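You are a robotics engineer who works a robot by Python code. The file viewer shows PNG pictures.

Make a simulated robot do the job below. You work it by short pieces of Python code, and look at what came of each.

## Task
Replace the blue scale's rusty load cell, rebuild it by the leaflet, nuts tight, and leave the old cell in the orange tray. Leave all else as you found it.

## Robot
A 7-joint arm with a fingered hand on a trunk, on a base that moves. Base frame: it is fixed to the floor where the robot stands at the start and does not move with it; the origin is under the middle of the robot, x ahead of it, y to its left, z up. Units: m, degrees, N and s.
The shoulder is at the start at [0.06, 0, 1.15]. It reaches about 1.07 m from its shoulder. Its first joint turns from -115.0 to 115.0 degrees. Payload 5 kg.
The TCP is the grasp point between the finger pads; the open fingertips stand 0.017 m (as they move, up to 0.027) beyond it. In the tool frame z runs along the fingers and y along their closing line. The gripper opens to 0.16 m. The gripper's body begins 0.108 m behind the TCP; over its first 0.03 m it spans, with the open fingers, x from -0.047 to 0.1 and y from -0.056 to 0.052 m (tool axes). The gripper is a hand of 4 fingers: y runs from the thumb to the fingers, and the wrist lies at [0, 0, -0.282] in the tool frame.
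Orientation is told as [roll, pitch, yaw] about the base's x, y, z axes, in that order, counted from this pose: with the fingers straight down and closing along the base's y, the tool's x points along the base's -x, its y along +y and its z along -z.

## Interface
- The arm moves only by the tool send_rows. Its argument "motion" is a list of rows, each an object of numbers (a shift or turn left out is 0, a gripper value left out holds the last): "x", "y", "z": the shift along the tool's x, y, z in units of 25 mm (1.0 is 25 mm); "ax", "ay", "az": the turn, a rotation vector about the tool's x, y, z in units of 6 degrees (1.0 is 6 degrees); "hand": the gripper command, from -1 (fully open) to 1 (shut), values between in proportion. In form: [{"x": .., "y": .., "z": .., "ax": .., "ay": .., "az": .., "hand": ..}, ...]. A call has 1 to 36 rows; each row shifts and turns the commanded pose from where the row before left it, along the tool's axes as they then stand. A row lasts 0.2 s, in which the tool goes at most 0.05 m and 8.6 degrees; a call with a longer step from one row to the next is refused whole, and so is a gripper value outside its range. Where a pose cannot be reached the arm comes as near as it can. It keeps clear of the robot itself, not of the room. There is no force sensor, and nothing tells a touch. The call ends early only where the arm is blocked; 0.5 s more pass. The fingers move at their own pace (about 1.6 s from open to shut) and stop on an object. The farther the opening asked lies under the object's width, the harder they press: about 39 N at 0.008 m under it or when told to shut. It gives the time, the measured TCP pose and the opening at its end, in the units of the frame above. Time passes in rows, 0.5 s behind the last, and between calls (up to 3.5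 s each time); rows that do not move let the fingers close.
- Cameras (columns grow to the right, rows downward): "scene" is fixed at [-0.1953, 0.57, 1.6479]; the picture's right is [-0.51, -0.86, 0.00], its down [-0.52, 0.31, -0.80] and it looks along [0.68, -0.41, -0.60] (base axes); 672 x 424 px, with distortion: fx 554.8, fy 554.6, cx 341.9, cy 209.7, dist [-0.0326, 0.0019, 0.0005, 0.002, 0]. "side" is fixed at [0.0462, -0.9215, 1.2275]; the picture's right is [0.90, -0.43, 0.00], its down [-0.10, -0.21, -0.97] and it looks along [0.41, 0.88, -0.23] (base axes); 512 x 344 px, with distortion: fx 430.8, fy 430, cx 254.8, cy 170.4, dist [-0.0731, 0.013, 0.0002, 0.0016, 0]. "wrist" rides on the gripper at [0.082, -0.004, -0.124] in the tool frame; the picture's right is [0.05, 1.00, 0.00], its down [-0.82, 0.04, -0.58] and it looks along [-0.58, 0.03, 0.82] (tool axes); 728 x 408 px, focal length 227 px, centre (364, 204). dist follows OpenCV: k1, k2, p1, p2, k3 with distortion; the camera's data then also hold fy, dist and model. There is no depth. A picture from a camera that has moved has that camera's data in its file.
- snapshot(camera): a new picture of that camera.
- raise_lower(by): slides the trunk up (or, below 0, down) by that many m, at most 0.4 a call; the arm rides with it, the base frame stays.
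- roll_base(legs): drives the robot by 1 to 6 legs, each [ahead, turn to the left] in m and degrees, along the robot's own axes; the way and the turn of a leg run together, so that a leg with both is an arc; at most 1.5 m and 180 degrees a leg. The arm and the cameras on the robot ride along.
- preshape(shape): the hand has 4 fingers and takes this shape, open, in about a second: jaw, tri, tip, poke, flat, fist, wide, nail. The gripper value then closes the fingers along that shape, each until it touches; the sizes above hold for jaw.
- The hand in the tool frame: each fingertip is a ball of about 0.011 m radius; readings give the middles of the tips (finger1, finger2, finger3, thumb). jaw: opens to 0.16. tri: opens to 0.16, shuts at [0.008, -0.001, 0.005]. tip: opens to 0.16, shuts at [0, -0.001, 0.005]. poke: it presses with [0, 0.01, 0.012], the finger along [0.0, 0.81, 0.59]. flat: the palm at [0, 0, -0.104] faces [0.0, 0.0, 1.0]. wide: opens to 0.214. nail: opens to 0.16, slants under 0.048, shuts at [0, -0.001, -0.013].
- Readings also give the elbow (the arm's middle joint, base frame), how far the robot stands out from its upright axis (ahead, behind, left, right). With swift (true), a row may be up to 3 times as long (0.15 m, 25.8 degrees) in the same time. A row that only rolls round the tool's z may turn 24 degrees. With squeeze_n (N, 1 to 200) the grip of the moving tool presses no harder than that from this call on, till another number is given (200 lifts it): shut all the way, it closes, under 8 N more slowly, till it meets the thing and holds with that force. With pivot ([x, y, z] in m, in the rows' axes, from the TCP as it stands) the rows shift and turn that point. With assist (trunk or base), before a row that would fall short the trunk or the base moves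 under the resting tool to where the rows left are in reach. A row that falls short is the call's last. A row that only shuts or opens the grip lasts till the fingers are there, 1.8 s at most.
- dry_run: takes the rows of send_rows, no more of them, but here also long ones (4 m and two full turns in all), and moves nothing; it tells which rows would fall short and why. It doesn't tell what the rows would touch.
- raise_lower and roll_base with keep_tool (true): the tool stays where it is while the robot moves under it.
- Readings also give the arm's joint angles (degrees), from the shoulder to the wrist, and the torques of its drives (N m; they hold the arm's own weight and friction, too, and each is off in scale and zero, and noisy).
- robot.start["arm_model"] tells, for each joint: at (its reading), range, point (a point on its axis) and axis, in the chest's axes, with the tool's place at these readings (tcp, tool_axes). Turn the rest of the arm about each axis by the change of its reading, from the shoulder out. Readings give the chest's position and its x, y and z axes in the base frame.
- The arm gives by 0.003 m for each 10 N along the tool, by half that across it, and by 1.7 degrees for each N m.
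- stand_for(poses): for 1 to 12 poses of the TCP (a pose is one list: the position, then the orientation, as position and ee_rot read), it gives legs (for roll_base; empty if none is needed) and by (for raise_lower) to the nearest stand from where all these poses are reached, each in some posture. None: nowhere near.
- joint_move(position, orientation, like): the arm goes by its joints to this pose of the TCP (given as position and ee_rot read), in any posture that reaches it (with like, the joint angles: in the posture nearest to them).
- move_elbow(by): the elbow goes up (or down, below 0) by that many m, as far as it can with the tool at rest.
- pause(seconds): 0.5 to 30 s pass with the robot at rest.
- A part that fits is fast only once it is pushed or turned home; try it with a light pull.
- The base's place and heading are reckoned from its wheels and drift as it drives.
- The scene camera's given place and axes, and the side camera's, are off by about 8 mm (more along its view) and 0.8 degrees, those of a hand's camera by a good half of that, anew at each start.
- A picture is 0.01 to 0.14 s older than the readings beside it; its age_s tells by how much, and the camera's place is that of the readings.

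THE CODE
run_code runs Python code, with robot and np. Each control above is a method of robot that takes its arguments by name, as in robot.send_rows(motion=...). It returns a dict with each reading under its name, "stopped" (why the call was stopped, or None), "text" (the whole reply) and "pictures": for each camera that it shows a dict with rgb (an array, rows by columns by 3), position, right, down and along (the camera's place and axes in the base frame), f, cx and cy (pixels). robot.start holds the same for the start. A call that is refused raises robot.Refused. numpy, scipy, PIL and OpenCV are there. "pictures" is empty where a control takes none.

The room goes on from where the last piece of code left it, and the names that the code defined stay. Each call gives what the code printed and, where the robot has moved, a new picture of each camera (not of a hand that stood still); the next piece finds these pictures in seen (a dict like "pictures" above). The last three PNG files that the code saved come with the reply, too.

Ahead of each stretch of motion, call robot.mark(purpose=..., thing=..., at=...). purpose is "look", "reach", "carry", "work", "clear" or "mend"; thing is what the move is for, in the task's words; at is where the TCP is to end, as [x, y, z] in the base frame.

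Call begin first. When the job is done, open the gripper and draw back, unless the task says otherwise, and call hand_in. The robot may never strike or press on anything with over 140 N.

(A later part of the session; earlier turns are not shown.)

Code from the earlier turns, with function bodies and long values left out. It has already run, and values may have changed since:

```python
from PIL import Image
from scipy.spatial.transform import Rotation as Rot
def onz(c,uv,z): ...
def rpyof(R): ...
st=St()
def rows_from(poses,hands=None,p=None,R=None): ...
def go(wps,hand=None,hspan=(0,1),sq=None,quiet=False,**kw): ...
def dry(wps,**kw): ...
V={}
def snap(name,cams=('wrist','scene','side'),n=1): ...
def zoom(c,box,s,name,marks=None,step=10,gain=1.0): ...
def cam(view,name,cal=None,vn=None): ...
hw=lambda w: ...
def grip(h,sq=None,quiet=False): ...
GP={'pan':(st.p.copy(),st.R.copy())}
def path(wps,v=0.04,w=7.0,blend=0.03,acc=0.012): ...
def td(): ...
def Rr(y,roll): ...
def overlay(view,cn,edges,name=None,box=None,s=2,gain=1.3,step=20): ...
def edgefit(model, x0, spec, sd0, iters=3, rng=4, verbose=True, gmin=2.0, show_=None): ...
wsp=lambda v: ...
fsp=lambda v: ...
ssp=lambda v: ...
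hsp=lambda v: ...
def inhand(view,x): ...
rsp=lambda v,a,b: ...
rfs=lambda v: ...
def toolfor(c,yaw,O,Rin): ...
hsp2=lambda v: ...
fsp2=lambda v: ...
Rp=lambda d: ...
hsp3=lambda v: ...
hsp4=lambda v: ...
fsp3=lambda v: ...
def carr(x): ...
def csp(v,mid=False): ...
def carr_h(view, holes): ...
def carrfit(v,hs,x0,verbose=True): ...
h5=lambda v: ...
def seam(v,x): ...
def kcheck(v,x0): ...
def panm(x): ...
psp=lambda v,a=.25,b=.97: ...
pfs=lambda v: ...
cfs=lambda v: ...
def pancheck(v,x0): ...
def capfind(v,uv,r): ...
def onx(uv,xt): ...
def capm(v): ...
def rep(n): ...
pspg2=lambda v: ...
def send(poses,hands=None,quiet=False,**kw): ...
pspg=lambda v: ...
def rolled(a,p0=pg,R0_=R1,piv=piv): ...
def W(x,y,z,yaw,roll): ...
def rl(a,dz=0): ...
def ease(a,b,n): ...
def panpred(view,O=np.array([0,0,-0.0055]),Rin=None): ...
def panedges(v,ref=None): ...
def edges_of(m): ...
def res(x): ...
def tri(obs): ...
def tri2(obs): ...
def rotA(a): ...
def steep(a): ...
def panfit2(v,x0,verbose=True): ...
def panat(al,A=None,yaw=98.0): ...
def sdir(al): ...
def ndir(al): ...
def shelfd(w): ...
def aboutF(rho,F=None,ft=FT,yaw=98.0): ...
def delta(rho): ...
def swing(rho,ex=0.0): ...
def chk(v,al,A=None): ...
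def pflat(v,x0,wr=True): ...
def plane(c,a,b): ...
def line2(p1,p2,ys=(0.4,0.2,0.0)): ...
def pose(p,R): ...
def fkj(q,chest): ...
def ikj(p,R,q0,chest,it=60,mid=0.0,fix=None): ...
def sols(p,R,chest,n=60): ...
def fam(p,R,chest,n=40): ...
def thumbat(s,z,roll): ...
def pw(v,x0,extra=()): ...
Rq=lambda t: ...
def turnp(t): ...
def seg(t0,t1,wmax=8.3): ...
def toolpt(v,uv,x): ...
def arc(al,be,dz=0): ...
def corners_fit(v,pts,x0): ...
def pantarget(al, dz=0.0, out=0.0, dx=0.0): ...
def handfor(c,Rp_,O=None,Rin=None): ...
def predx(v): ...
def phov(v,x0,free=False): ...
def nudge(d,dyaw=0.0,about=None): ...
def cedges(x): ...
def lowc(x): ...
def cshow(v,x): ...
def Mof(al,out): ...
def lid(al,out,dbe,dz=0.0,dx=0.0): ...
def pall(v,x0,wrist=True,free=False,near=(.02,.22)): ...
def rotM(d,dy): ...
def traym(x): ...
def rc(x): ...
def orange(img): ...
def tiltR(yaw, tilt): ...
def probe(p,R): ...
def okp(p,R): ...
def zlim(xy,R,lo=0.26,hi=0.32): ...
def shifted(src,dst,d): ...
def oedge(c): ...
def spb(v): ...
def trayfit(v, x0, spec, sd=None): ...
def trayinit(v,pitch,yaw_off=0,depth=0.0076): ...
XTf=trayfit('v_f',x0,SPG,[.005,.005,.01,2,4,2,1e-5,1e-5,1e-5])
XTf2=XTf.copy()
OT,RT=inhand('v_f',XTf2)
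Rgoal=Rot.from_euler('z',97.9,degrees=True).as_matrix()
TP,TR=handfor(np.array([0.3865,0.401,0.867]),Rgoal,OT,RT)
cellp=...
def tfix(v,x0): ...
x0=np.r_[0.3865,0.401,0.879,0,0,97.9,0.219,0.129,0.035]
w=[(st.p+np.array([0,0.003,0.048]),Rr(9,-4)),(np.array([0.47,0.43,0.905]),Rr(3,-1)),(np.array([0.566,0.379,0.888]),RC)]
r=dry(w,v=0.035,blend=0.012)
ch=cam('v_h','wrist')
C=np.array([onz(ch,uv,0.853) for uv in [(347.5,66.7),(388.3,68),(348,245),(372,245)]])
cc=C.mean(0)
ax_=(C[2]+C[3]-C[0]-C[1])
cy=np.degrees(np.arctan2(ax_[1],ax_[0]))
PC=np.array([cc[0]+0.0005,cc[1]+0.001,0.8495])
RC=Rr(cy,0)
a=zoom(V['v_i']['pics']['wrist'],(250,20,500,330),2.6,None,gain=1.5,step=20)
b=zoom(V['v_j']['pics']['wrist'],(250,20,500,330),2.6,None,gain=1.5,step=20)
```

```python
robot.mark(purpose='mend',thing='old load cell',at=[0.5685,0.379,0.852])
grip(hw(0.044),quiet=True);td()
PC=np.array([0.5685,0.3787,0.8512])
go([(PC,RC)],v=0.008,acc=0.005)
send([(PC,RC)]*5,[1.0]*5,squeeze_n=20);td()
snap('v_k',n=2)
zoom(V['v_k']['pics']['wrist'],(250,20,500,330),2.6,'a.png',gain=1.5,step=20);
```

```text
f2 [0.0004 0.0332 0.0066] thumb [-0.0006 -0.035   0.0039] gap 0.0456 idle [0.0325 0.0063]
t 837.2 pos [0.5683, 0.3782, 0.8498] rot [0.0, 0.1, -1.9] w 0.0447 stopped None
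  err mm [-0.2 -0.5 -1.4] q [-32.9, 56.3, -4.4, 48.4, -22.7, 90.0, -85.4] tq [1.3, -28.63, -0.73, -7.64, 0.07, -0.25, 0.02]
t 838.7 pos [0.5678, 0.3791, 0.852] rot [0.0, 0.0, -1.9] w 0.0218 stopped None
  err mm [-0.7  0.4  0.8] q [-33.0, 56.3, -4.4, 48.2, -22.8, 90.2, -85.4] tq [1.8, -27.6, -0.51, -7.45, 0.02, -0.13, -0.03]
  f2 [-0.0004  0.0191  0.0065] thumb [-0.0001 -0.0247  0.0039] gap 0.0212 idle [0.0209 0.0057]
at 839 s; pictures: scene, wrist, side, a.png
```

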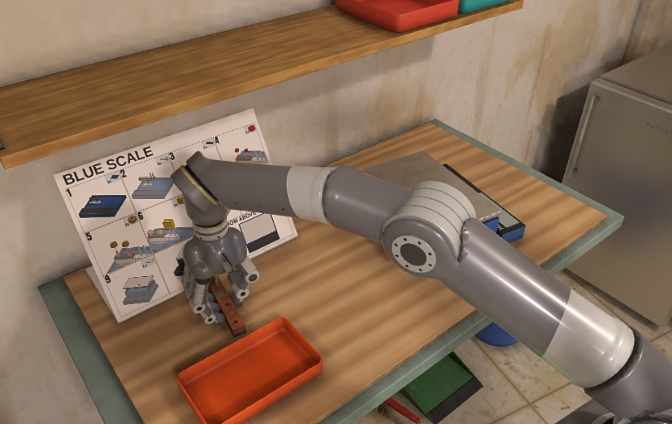

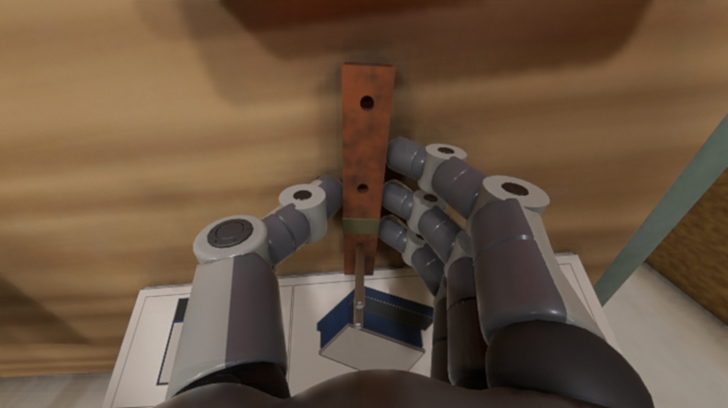

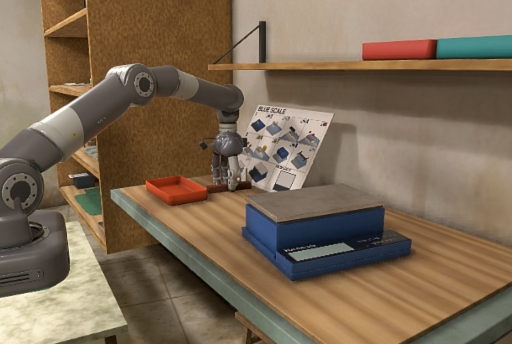

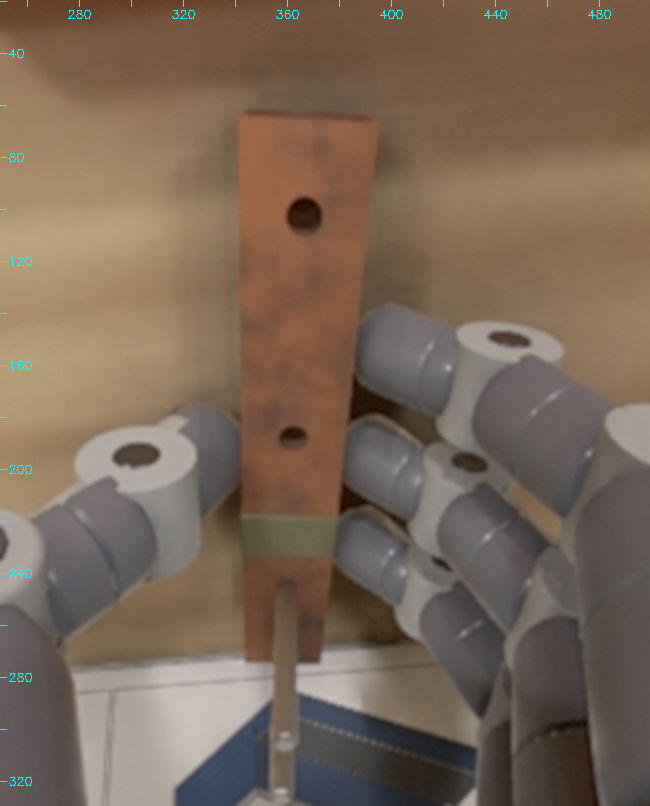

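```python
robot.mark(purpose='carry',thing='old load cell',at=[0.386,0.403,0.856])
go([(PC+np.array([-0.003,0,0.025]),RC),(PC+np.array([-0.015,0,0.05]),RC)],v=0.012,acc=0.004);td()
snap('v_l',n=2)
a=zoom(V['v_k']['pics']['wrist'],(250,20,500,330),2.6,None,gain=1.5,step=20);b=zoom(V['v_l']['pics']['wrist'],(250,20,500,330),2.6,None,gain=1.5,step=20);Image.fromarray(np.hstack([a,b])).save('a.png')
zoom(V['v_l']['pics']['side'],(135,130,275,215),8,'b.png',gain=1.4);
```

```text
t 840.4 pos [0.5535, 0.3798, 0.9014] rot [0.0, 0.0, -2.0] w 0.021 stopped None
  err mm [0.  1.1 0.2] q [-33.8, 51.6, -4.7, 49.7, -24.6, 94.4, -86.4] tq [0.53, -28.36, -1.42, -9.43, -0.04, -0.07, -0.1]
  f2 [0.0001 0.0201 0.0059] thumb [-0.0004 -0.0237  0.004 ] gap 0.0212 idle [0.0194 0.0059]
at 840 s; pictures: scene, wrist, side, a.png, b.png
```

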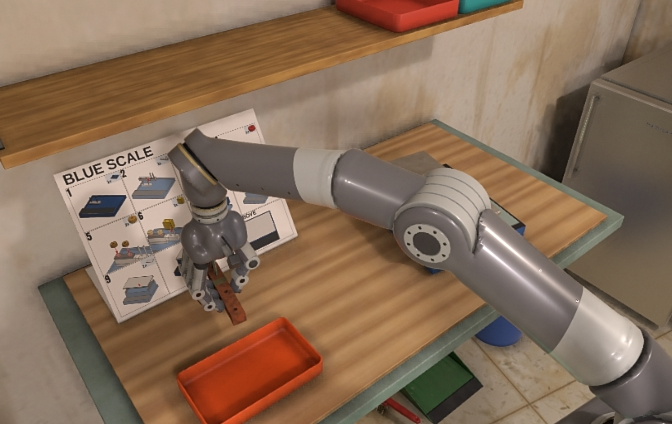

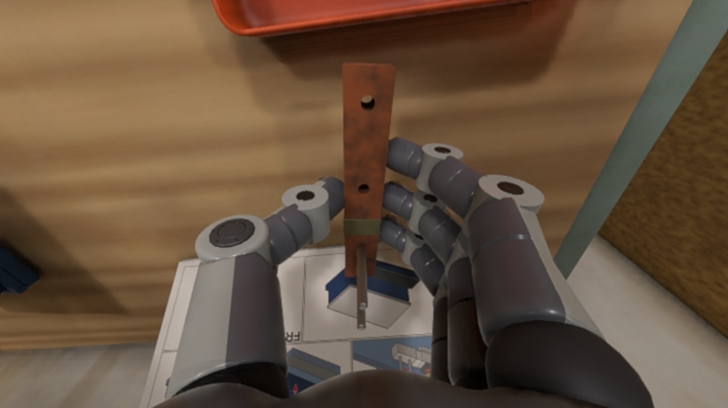

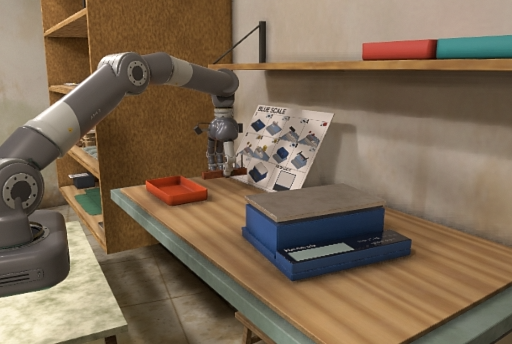

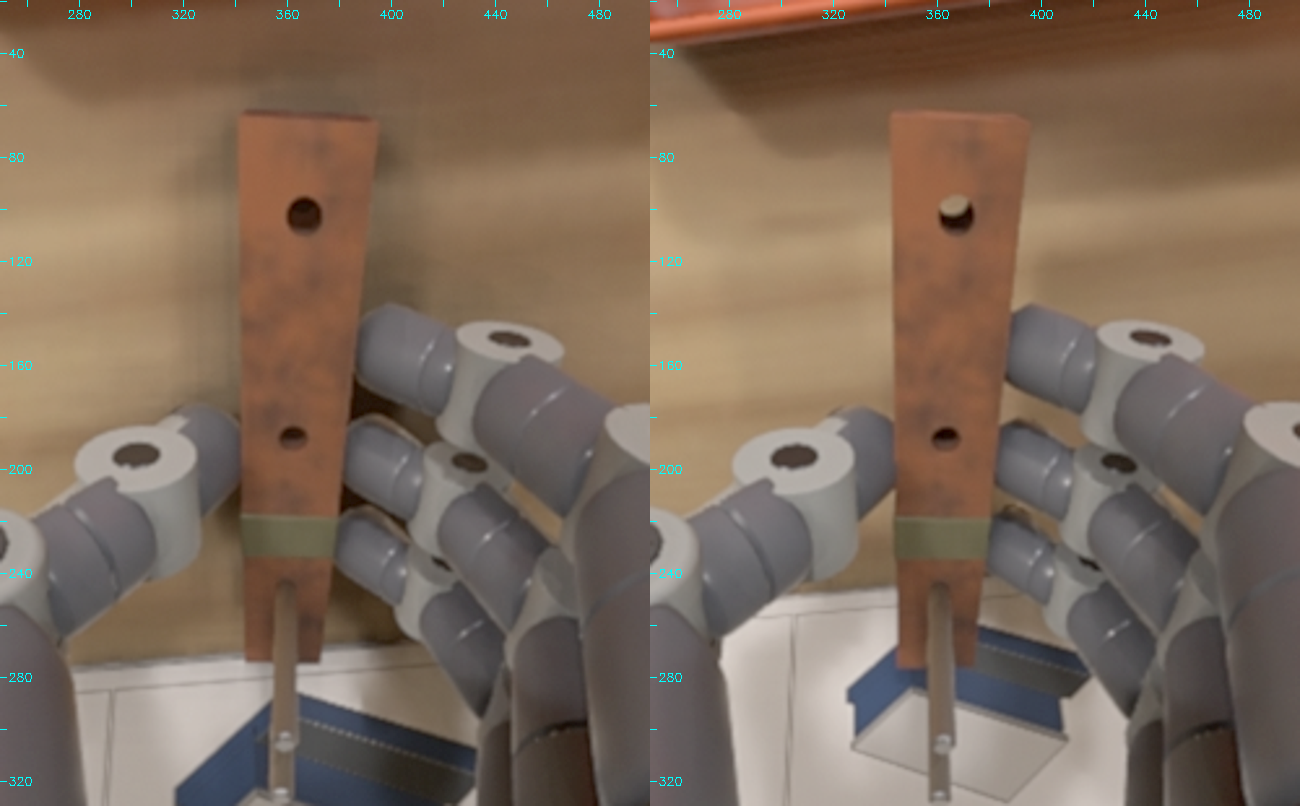

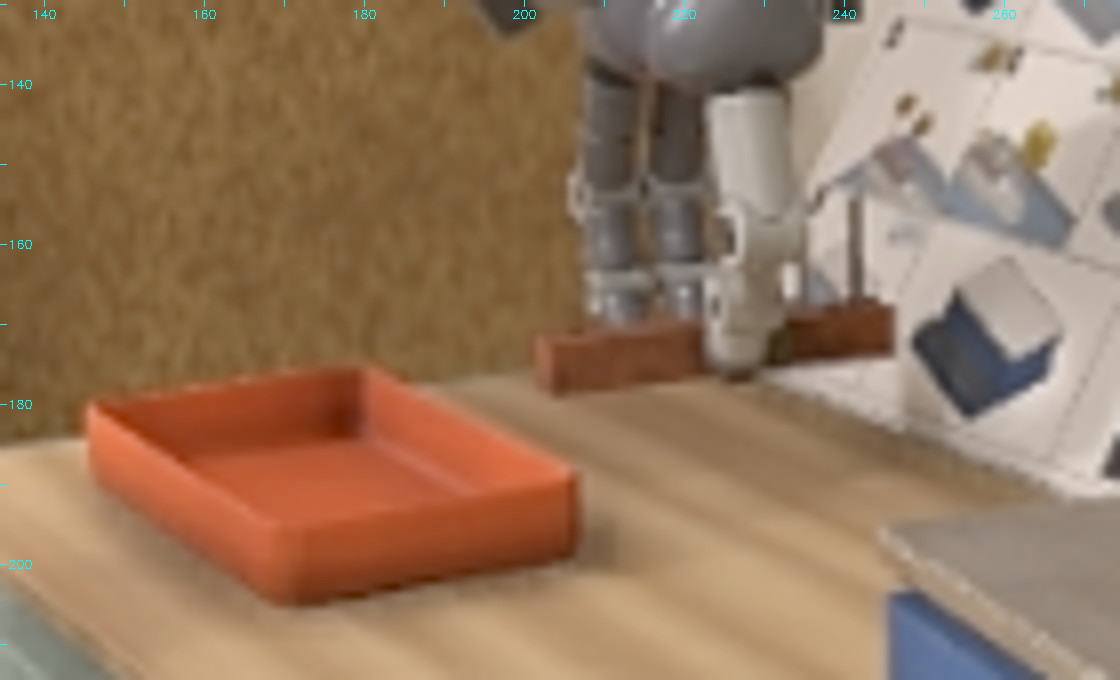

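```python
RD=Rr(-82.8,0);PD_=np.array([0.381,0.404,0.8555])
w=[(np.array([0.46,0.392,0.905]),Rr(-45,0)),(PD_+np.array([0,0,0.046]),RD),(PD_+np.array([0,0,0.02]),RD)]
r=dry(w+[(PD_,RD)],v=0.03,w=7,blend=0.012);assert 'every row is in reach' in r['text']
go(w,v=0.03,w=7,blend=0.012,acc=0.008);td()
snap('v_m',n=2)
zoom(V['v_m']['pics']['wrist'],(0,0,728,408),1.8,'a.png',gain=1.4,step=20);
```

```text
16 every row is in reach
fingertips at the last pose, as now bent (base frame): [[0.396, 0.436, 0.85], [0.401, 0.406, 0.85], [0.404, 0.377, 0.85], [0.358, 0.401, 0.852]]
t 844.1 pos [0.3813, 0.4036, 0.8735] rot [0.1, -0.3, -82.7] w 0.0194 stopped None
  err mm [ 0.3 -0.4 -2. ] q [-57.7, 33.5, -21.3, 87.9, -7.0, 71.9, 6.0] tq [0.71, -23.62, -4.4, -7.91, 0.08, -0.13, -0.14]
  f2 [0.0001 0.0201 0.0059] thumb [-0.0004 -0.0237  0.004 ] gap 0.0212 idle [0.0194 0.0059]
at 844 s; pictures: scene, wrist, side, a.png
```

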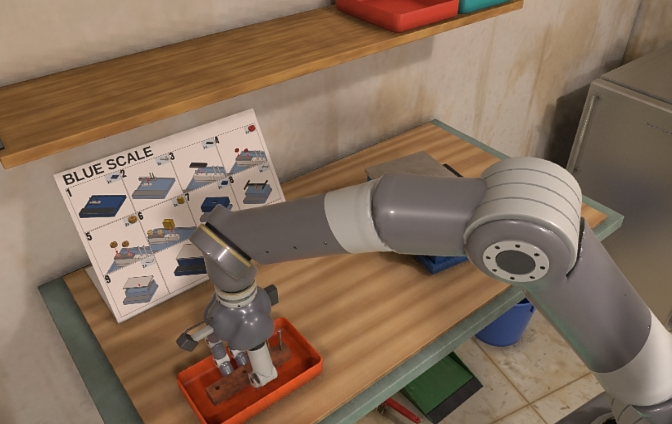

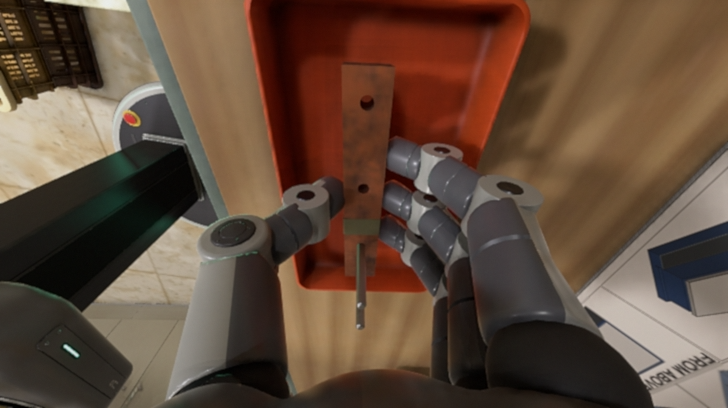

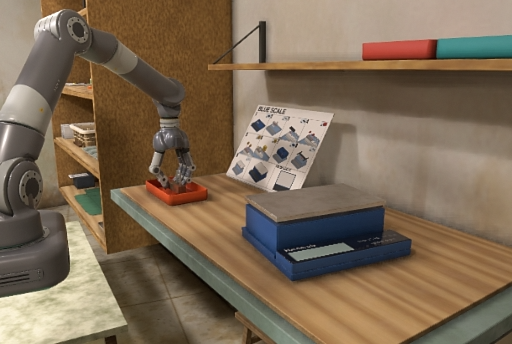

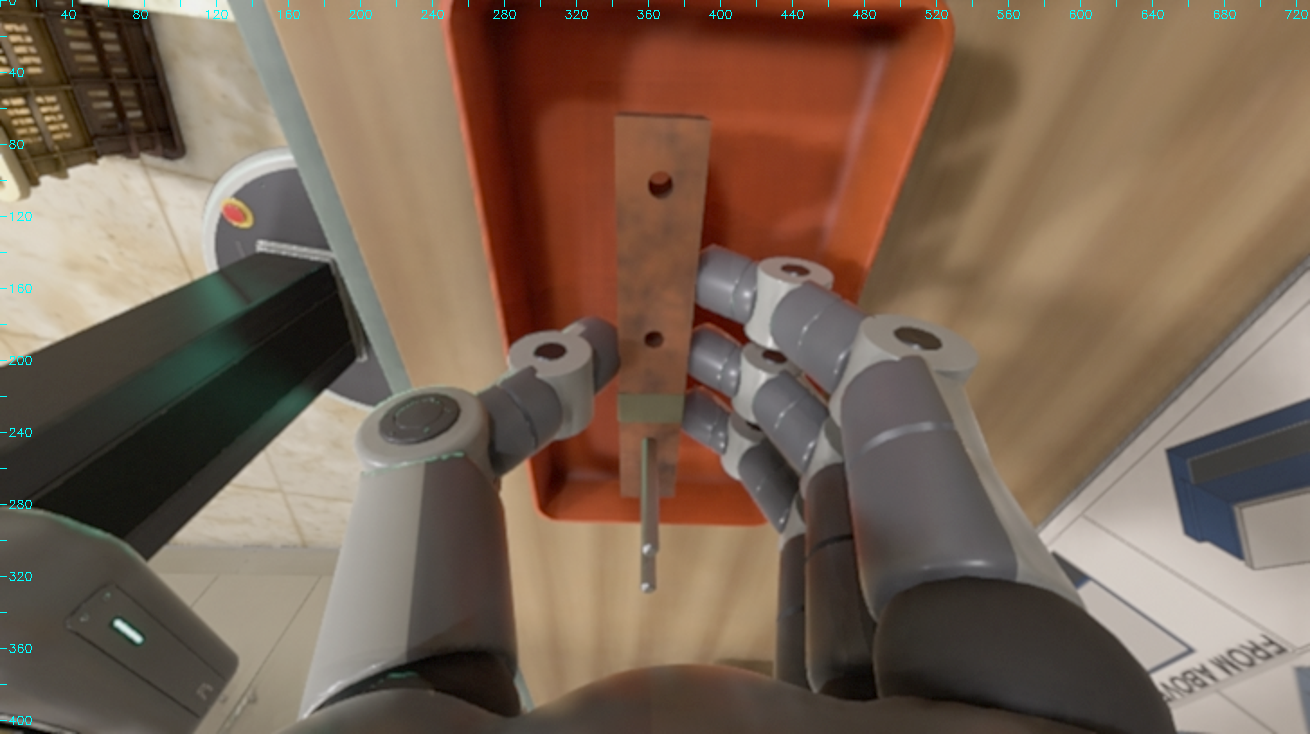

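```python
go([(np.array([0.381,0.404,0.8556]),RD)],v=0.005,acc=0.003)
robot.mark(purpose='clear',thing='old load cell',at=[0.20,0.36,1.03])
send([(st.p.copy(),RD)]*2,[hw(0.037)]*2);td()
assert st.last['gripper_width']>0.033
w=[(np.array([0.381,0.404,0.945]),RD),(np.array([0.20,0.36,1.03]),RD)]
ps_=path(w,v=0.035,blend=0.025,acc=0.008)
hs=[hw(0.037) if p_[2]<0.94 else -1.0 for p_,_ in ps_]
r=robot.dry_run(motion=rows_from(ps_));print(r['text']);assert 'every row is in reach' in r['text']
send(ps_,hs);td()
snap('fin',n=4)
zoom(V['fin']['pics']['scene'],(0,0,672,424),2,'a.png',gain=1.15,step=50)
zoom(V['fin']['pics']['side'],(100,90,430,300),4,'b.png',gain=1.3,step=20);
```

```text
t 845.5 pos [0.3823, 0.4058, 0.8572] rot [0.0, -0.3, -82.6] w 0.0199 stopped None
  err mm [1.3 1.8 1.6] q [-58.5, 34.9, -22.3, 88.8, -4.9, 69.7, 5.9] tq [0.58, -23.59, -3.92, -8.01, 0.06, -0.34, -0.01]
t 846.8 pos [0.382, 0.4056, 0.857] rot [0.1, -0.3, -82.6] w 0.0359 stopped None
  err mm [1.  1.6 1.4] q [-58.5, 34.8, -22.2, 88.8, -4.9, 69.6, 5.9] tq [0.76, -22.05, -4.3, -7.36, -0.01, -0.1, -0.09]
  f2 [0.     0.0295 0.0058] thumb [-0.0003 -0.0323  0.0039] gap 0.0392 idle [0.0291 0.0066]
every row is in reach
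fingertips at the last pose, as now bent (base frame): [[0.225, 0.393, 1.024], [0.229, 0.363, 1.024], [0.232, 0.334, 1.023], [0.168, 0.356, 1.026]]
t 849.7 pos [0.1997, 0.3597, 1.0292] rot [0.2, -0.2, -82.6] w 0.2118 stopped None
  err mm [-0.3 -0.3 -0.8] q [-72.8, 2.8, -18.9, 105.2, -24.2, 85.7, 21.4] tq [1.23, -11.87, -0.78, -7.99, -0.09, -0.21, -0.15]
  f2 [-0.0001  0.1186 -0.0104] thumb [-0.0006 -0.1195 -0.0158] gap 0.2155 idle [ 0.1185 -0.0113]
at 850 s; pictures: scene, wrist, side, a.png, b.png
```

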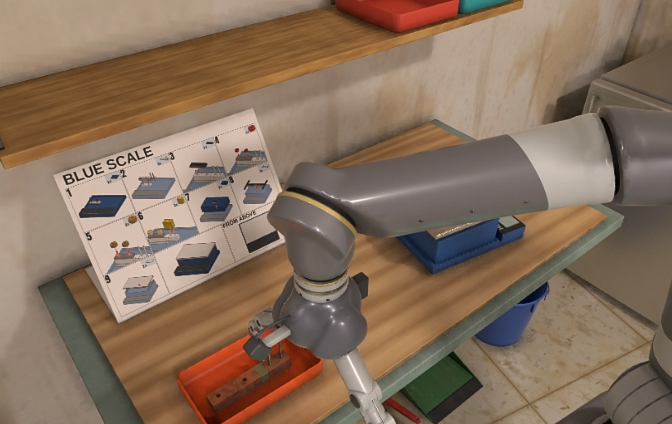

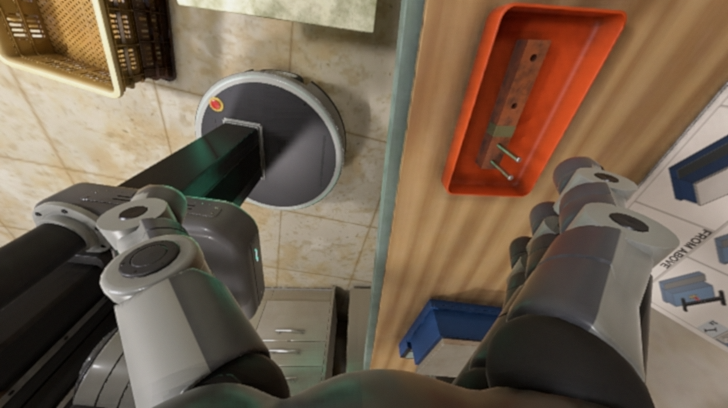

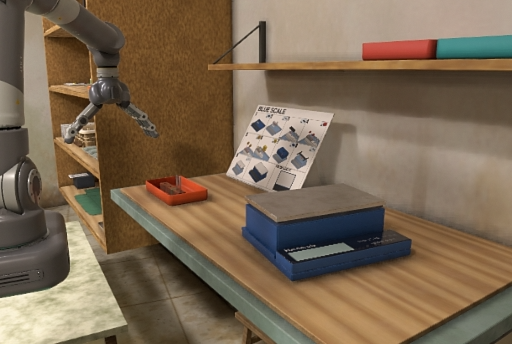

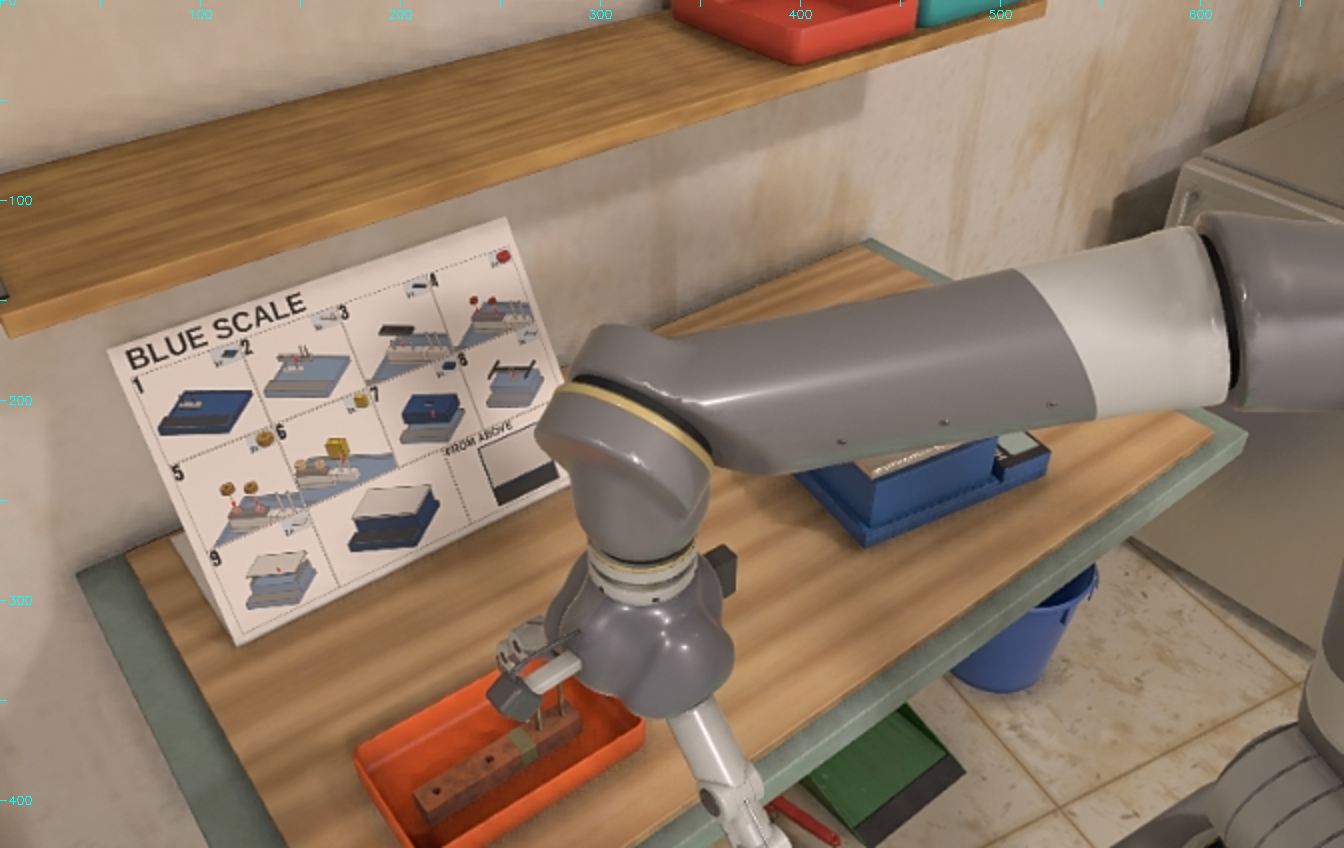

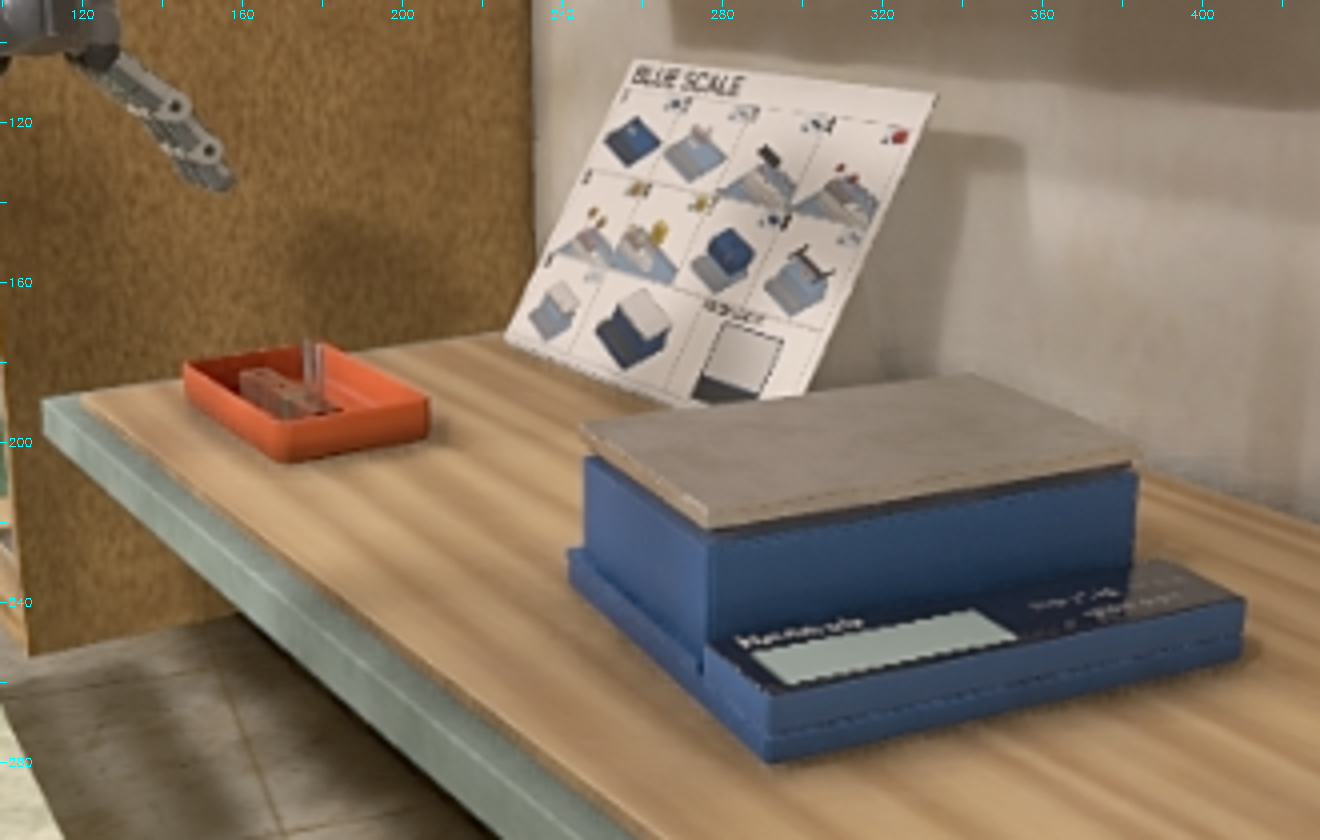

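Request:
hand_in()

```text
Handed in.
```

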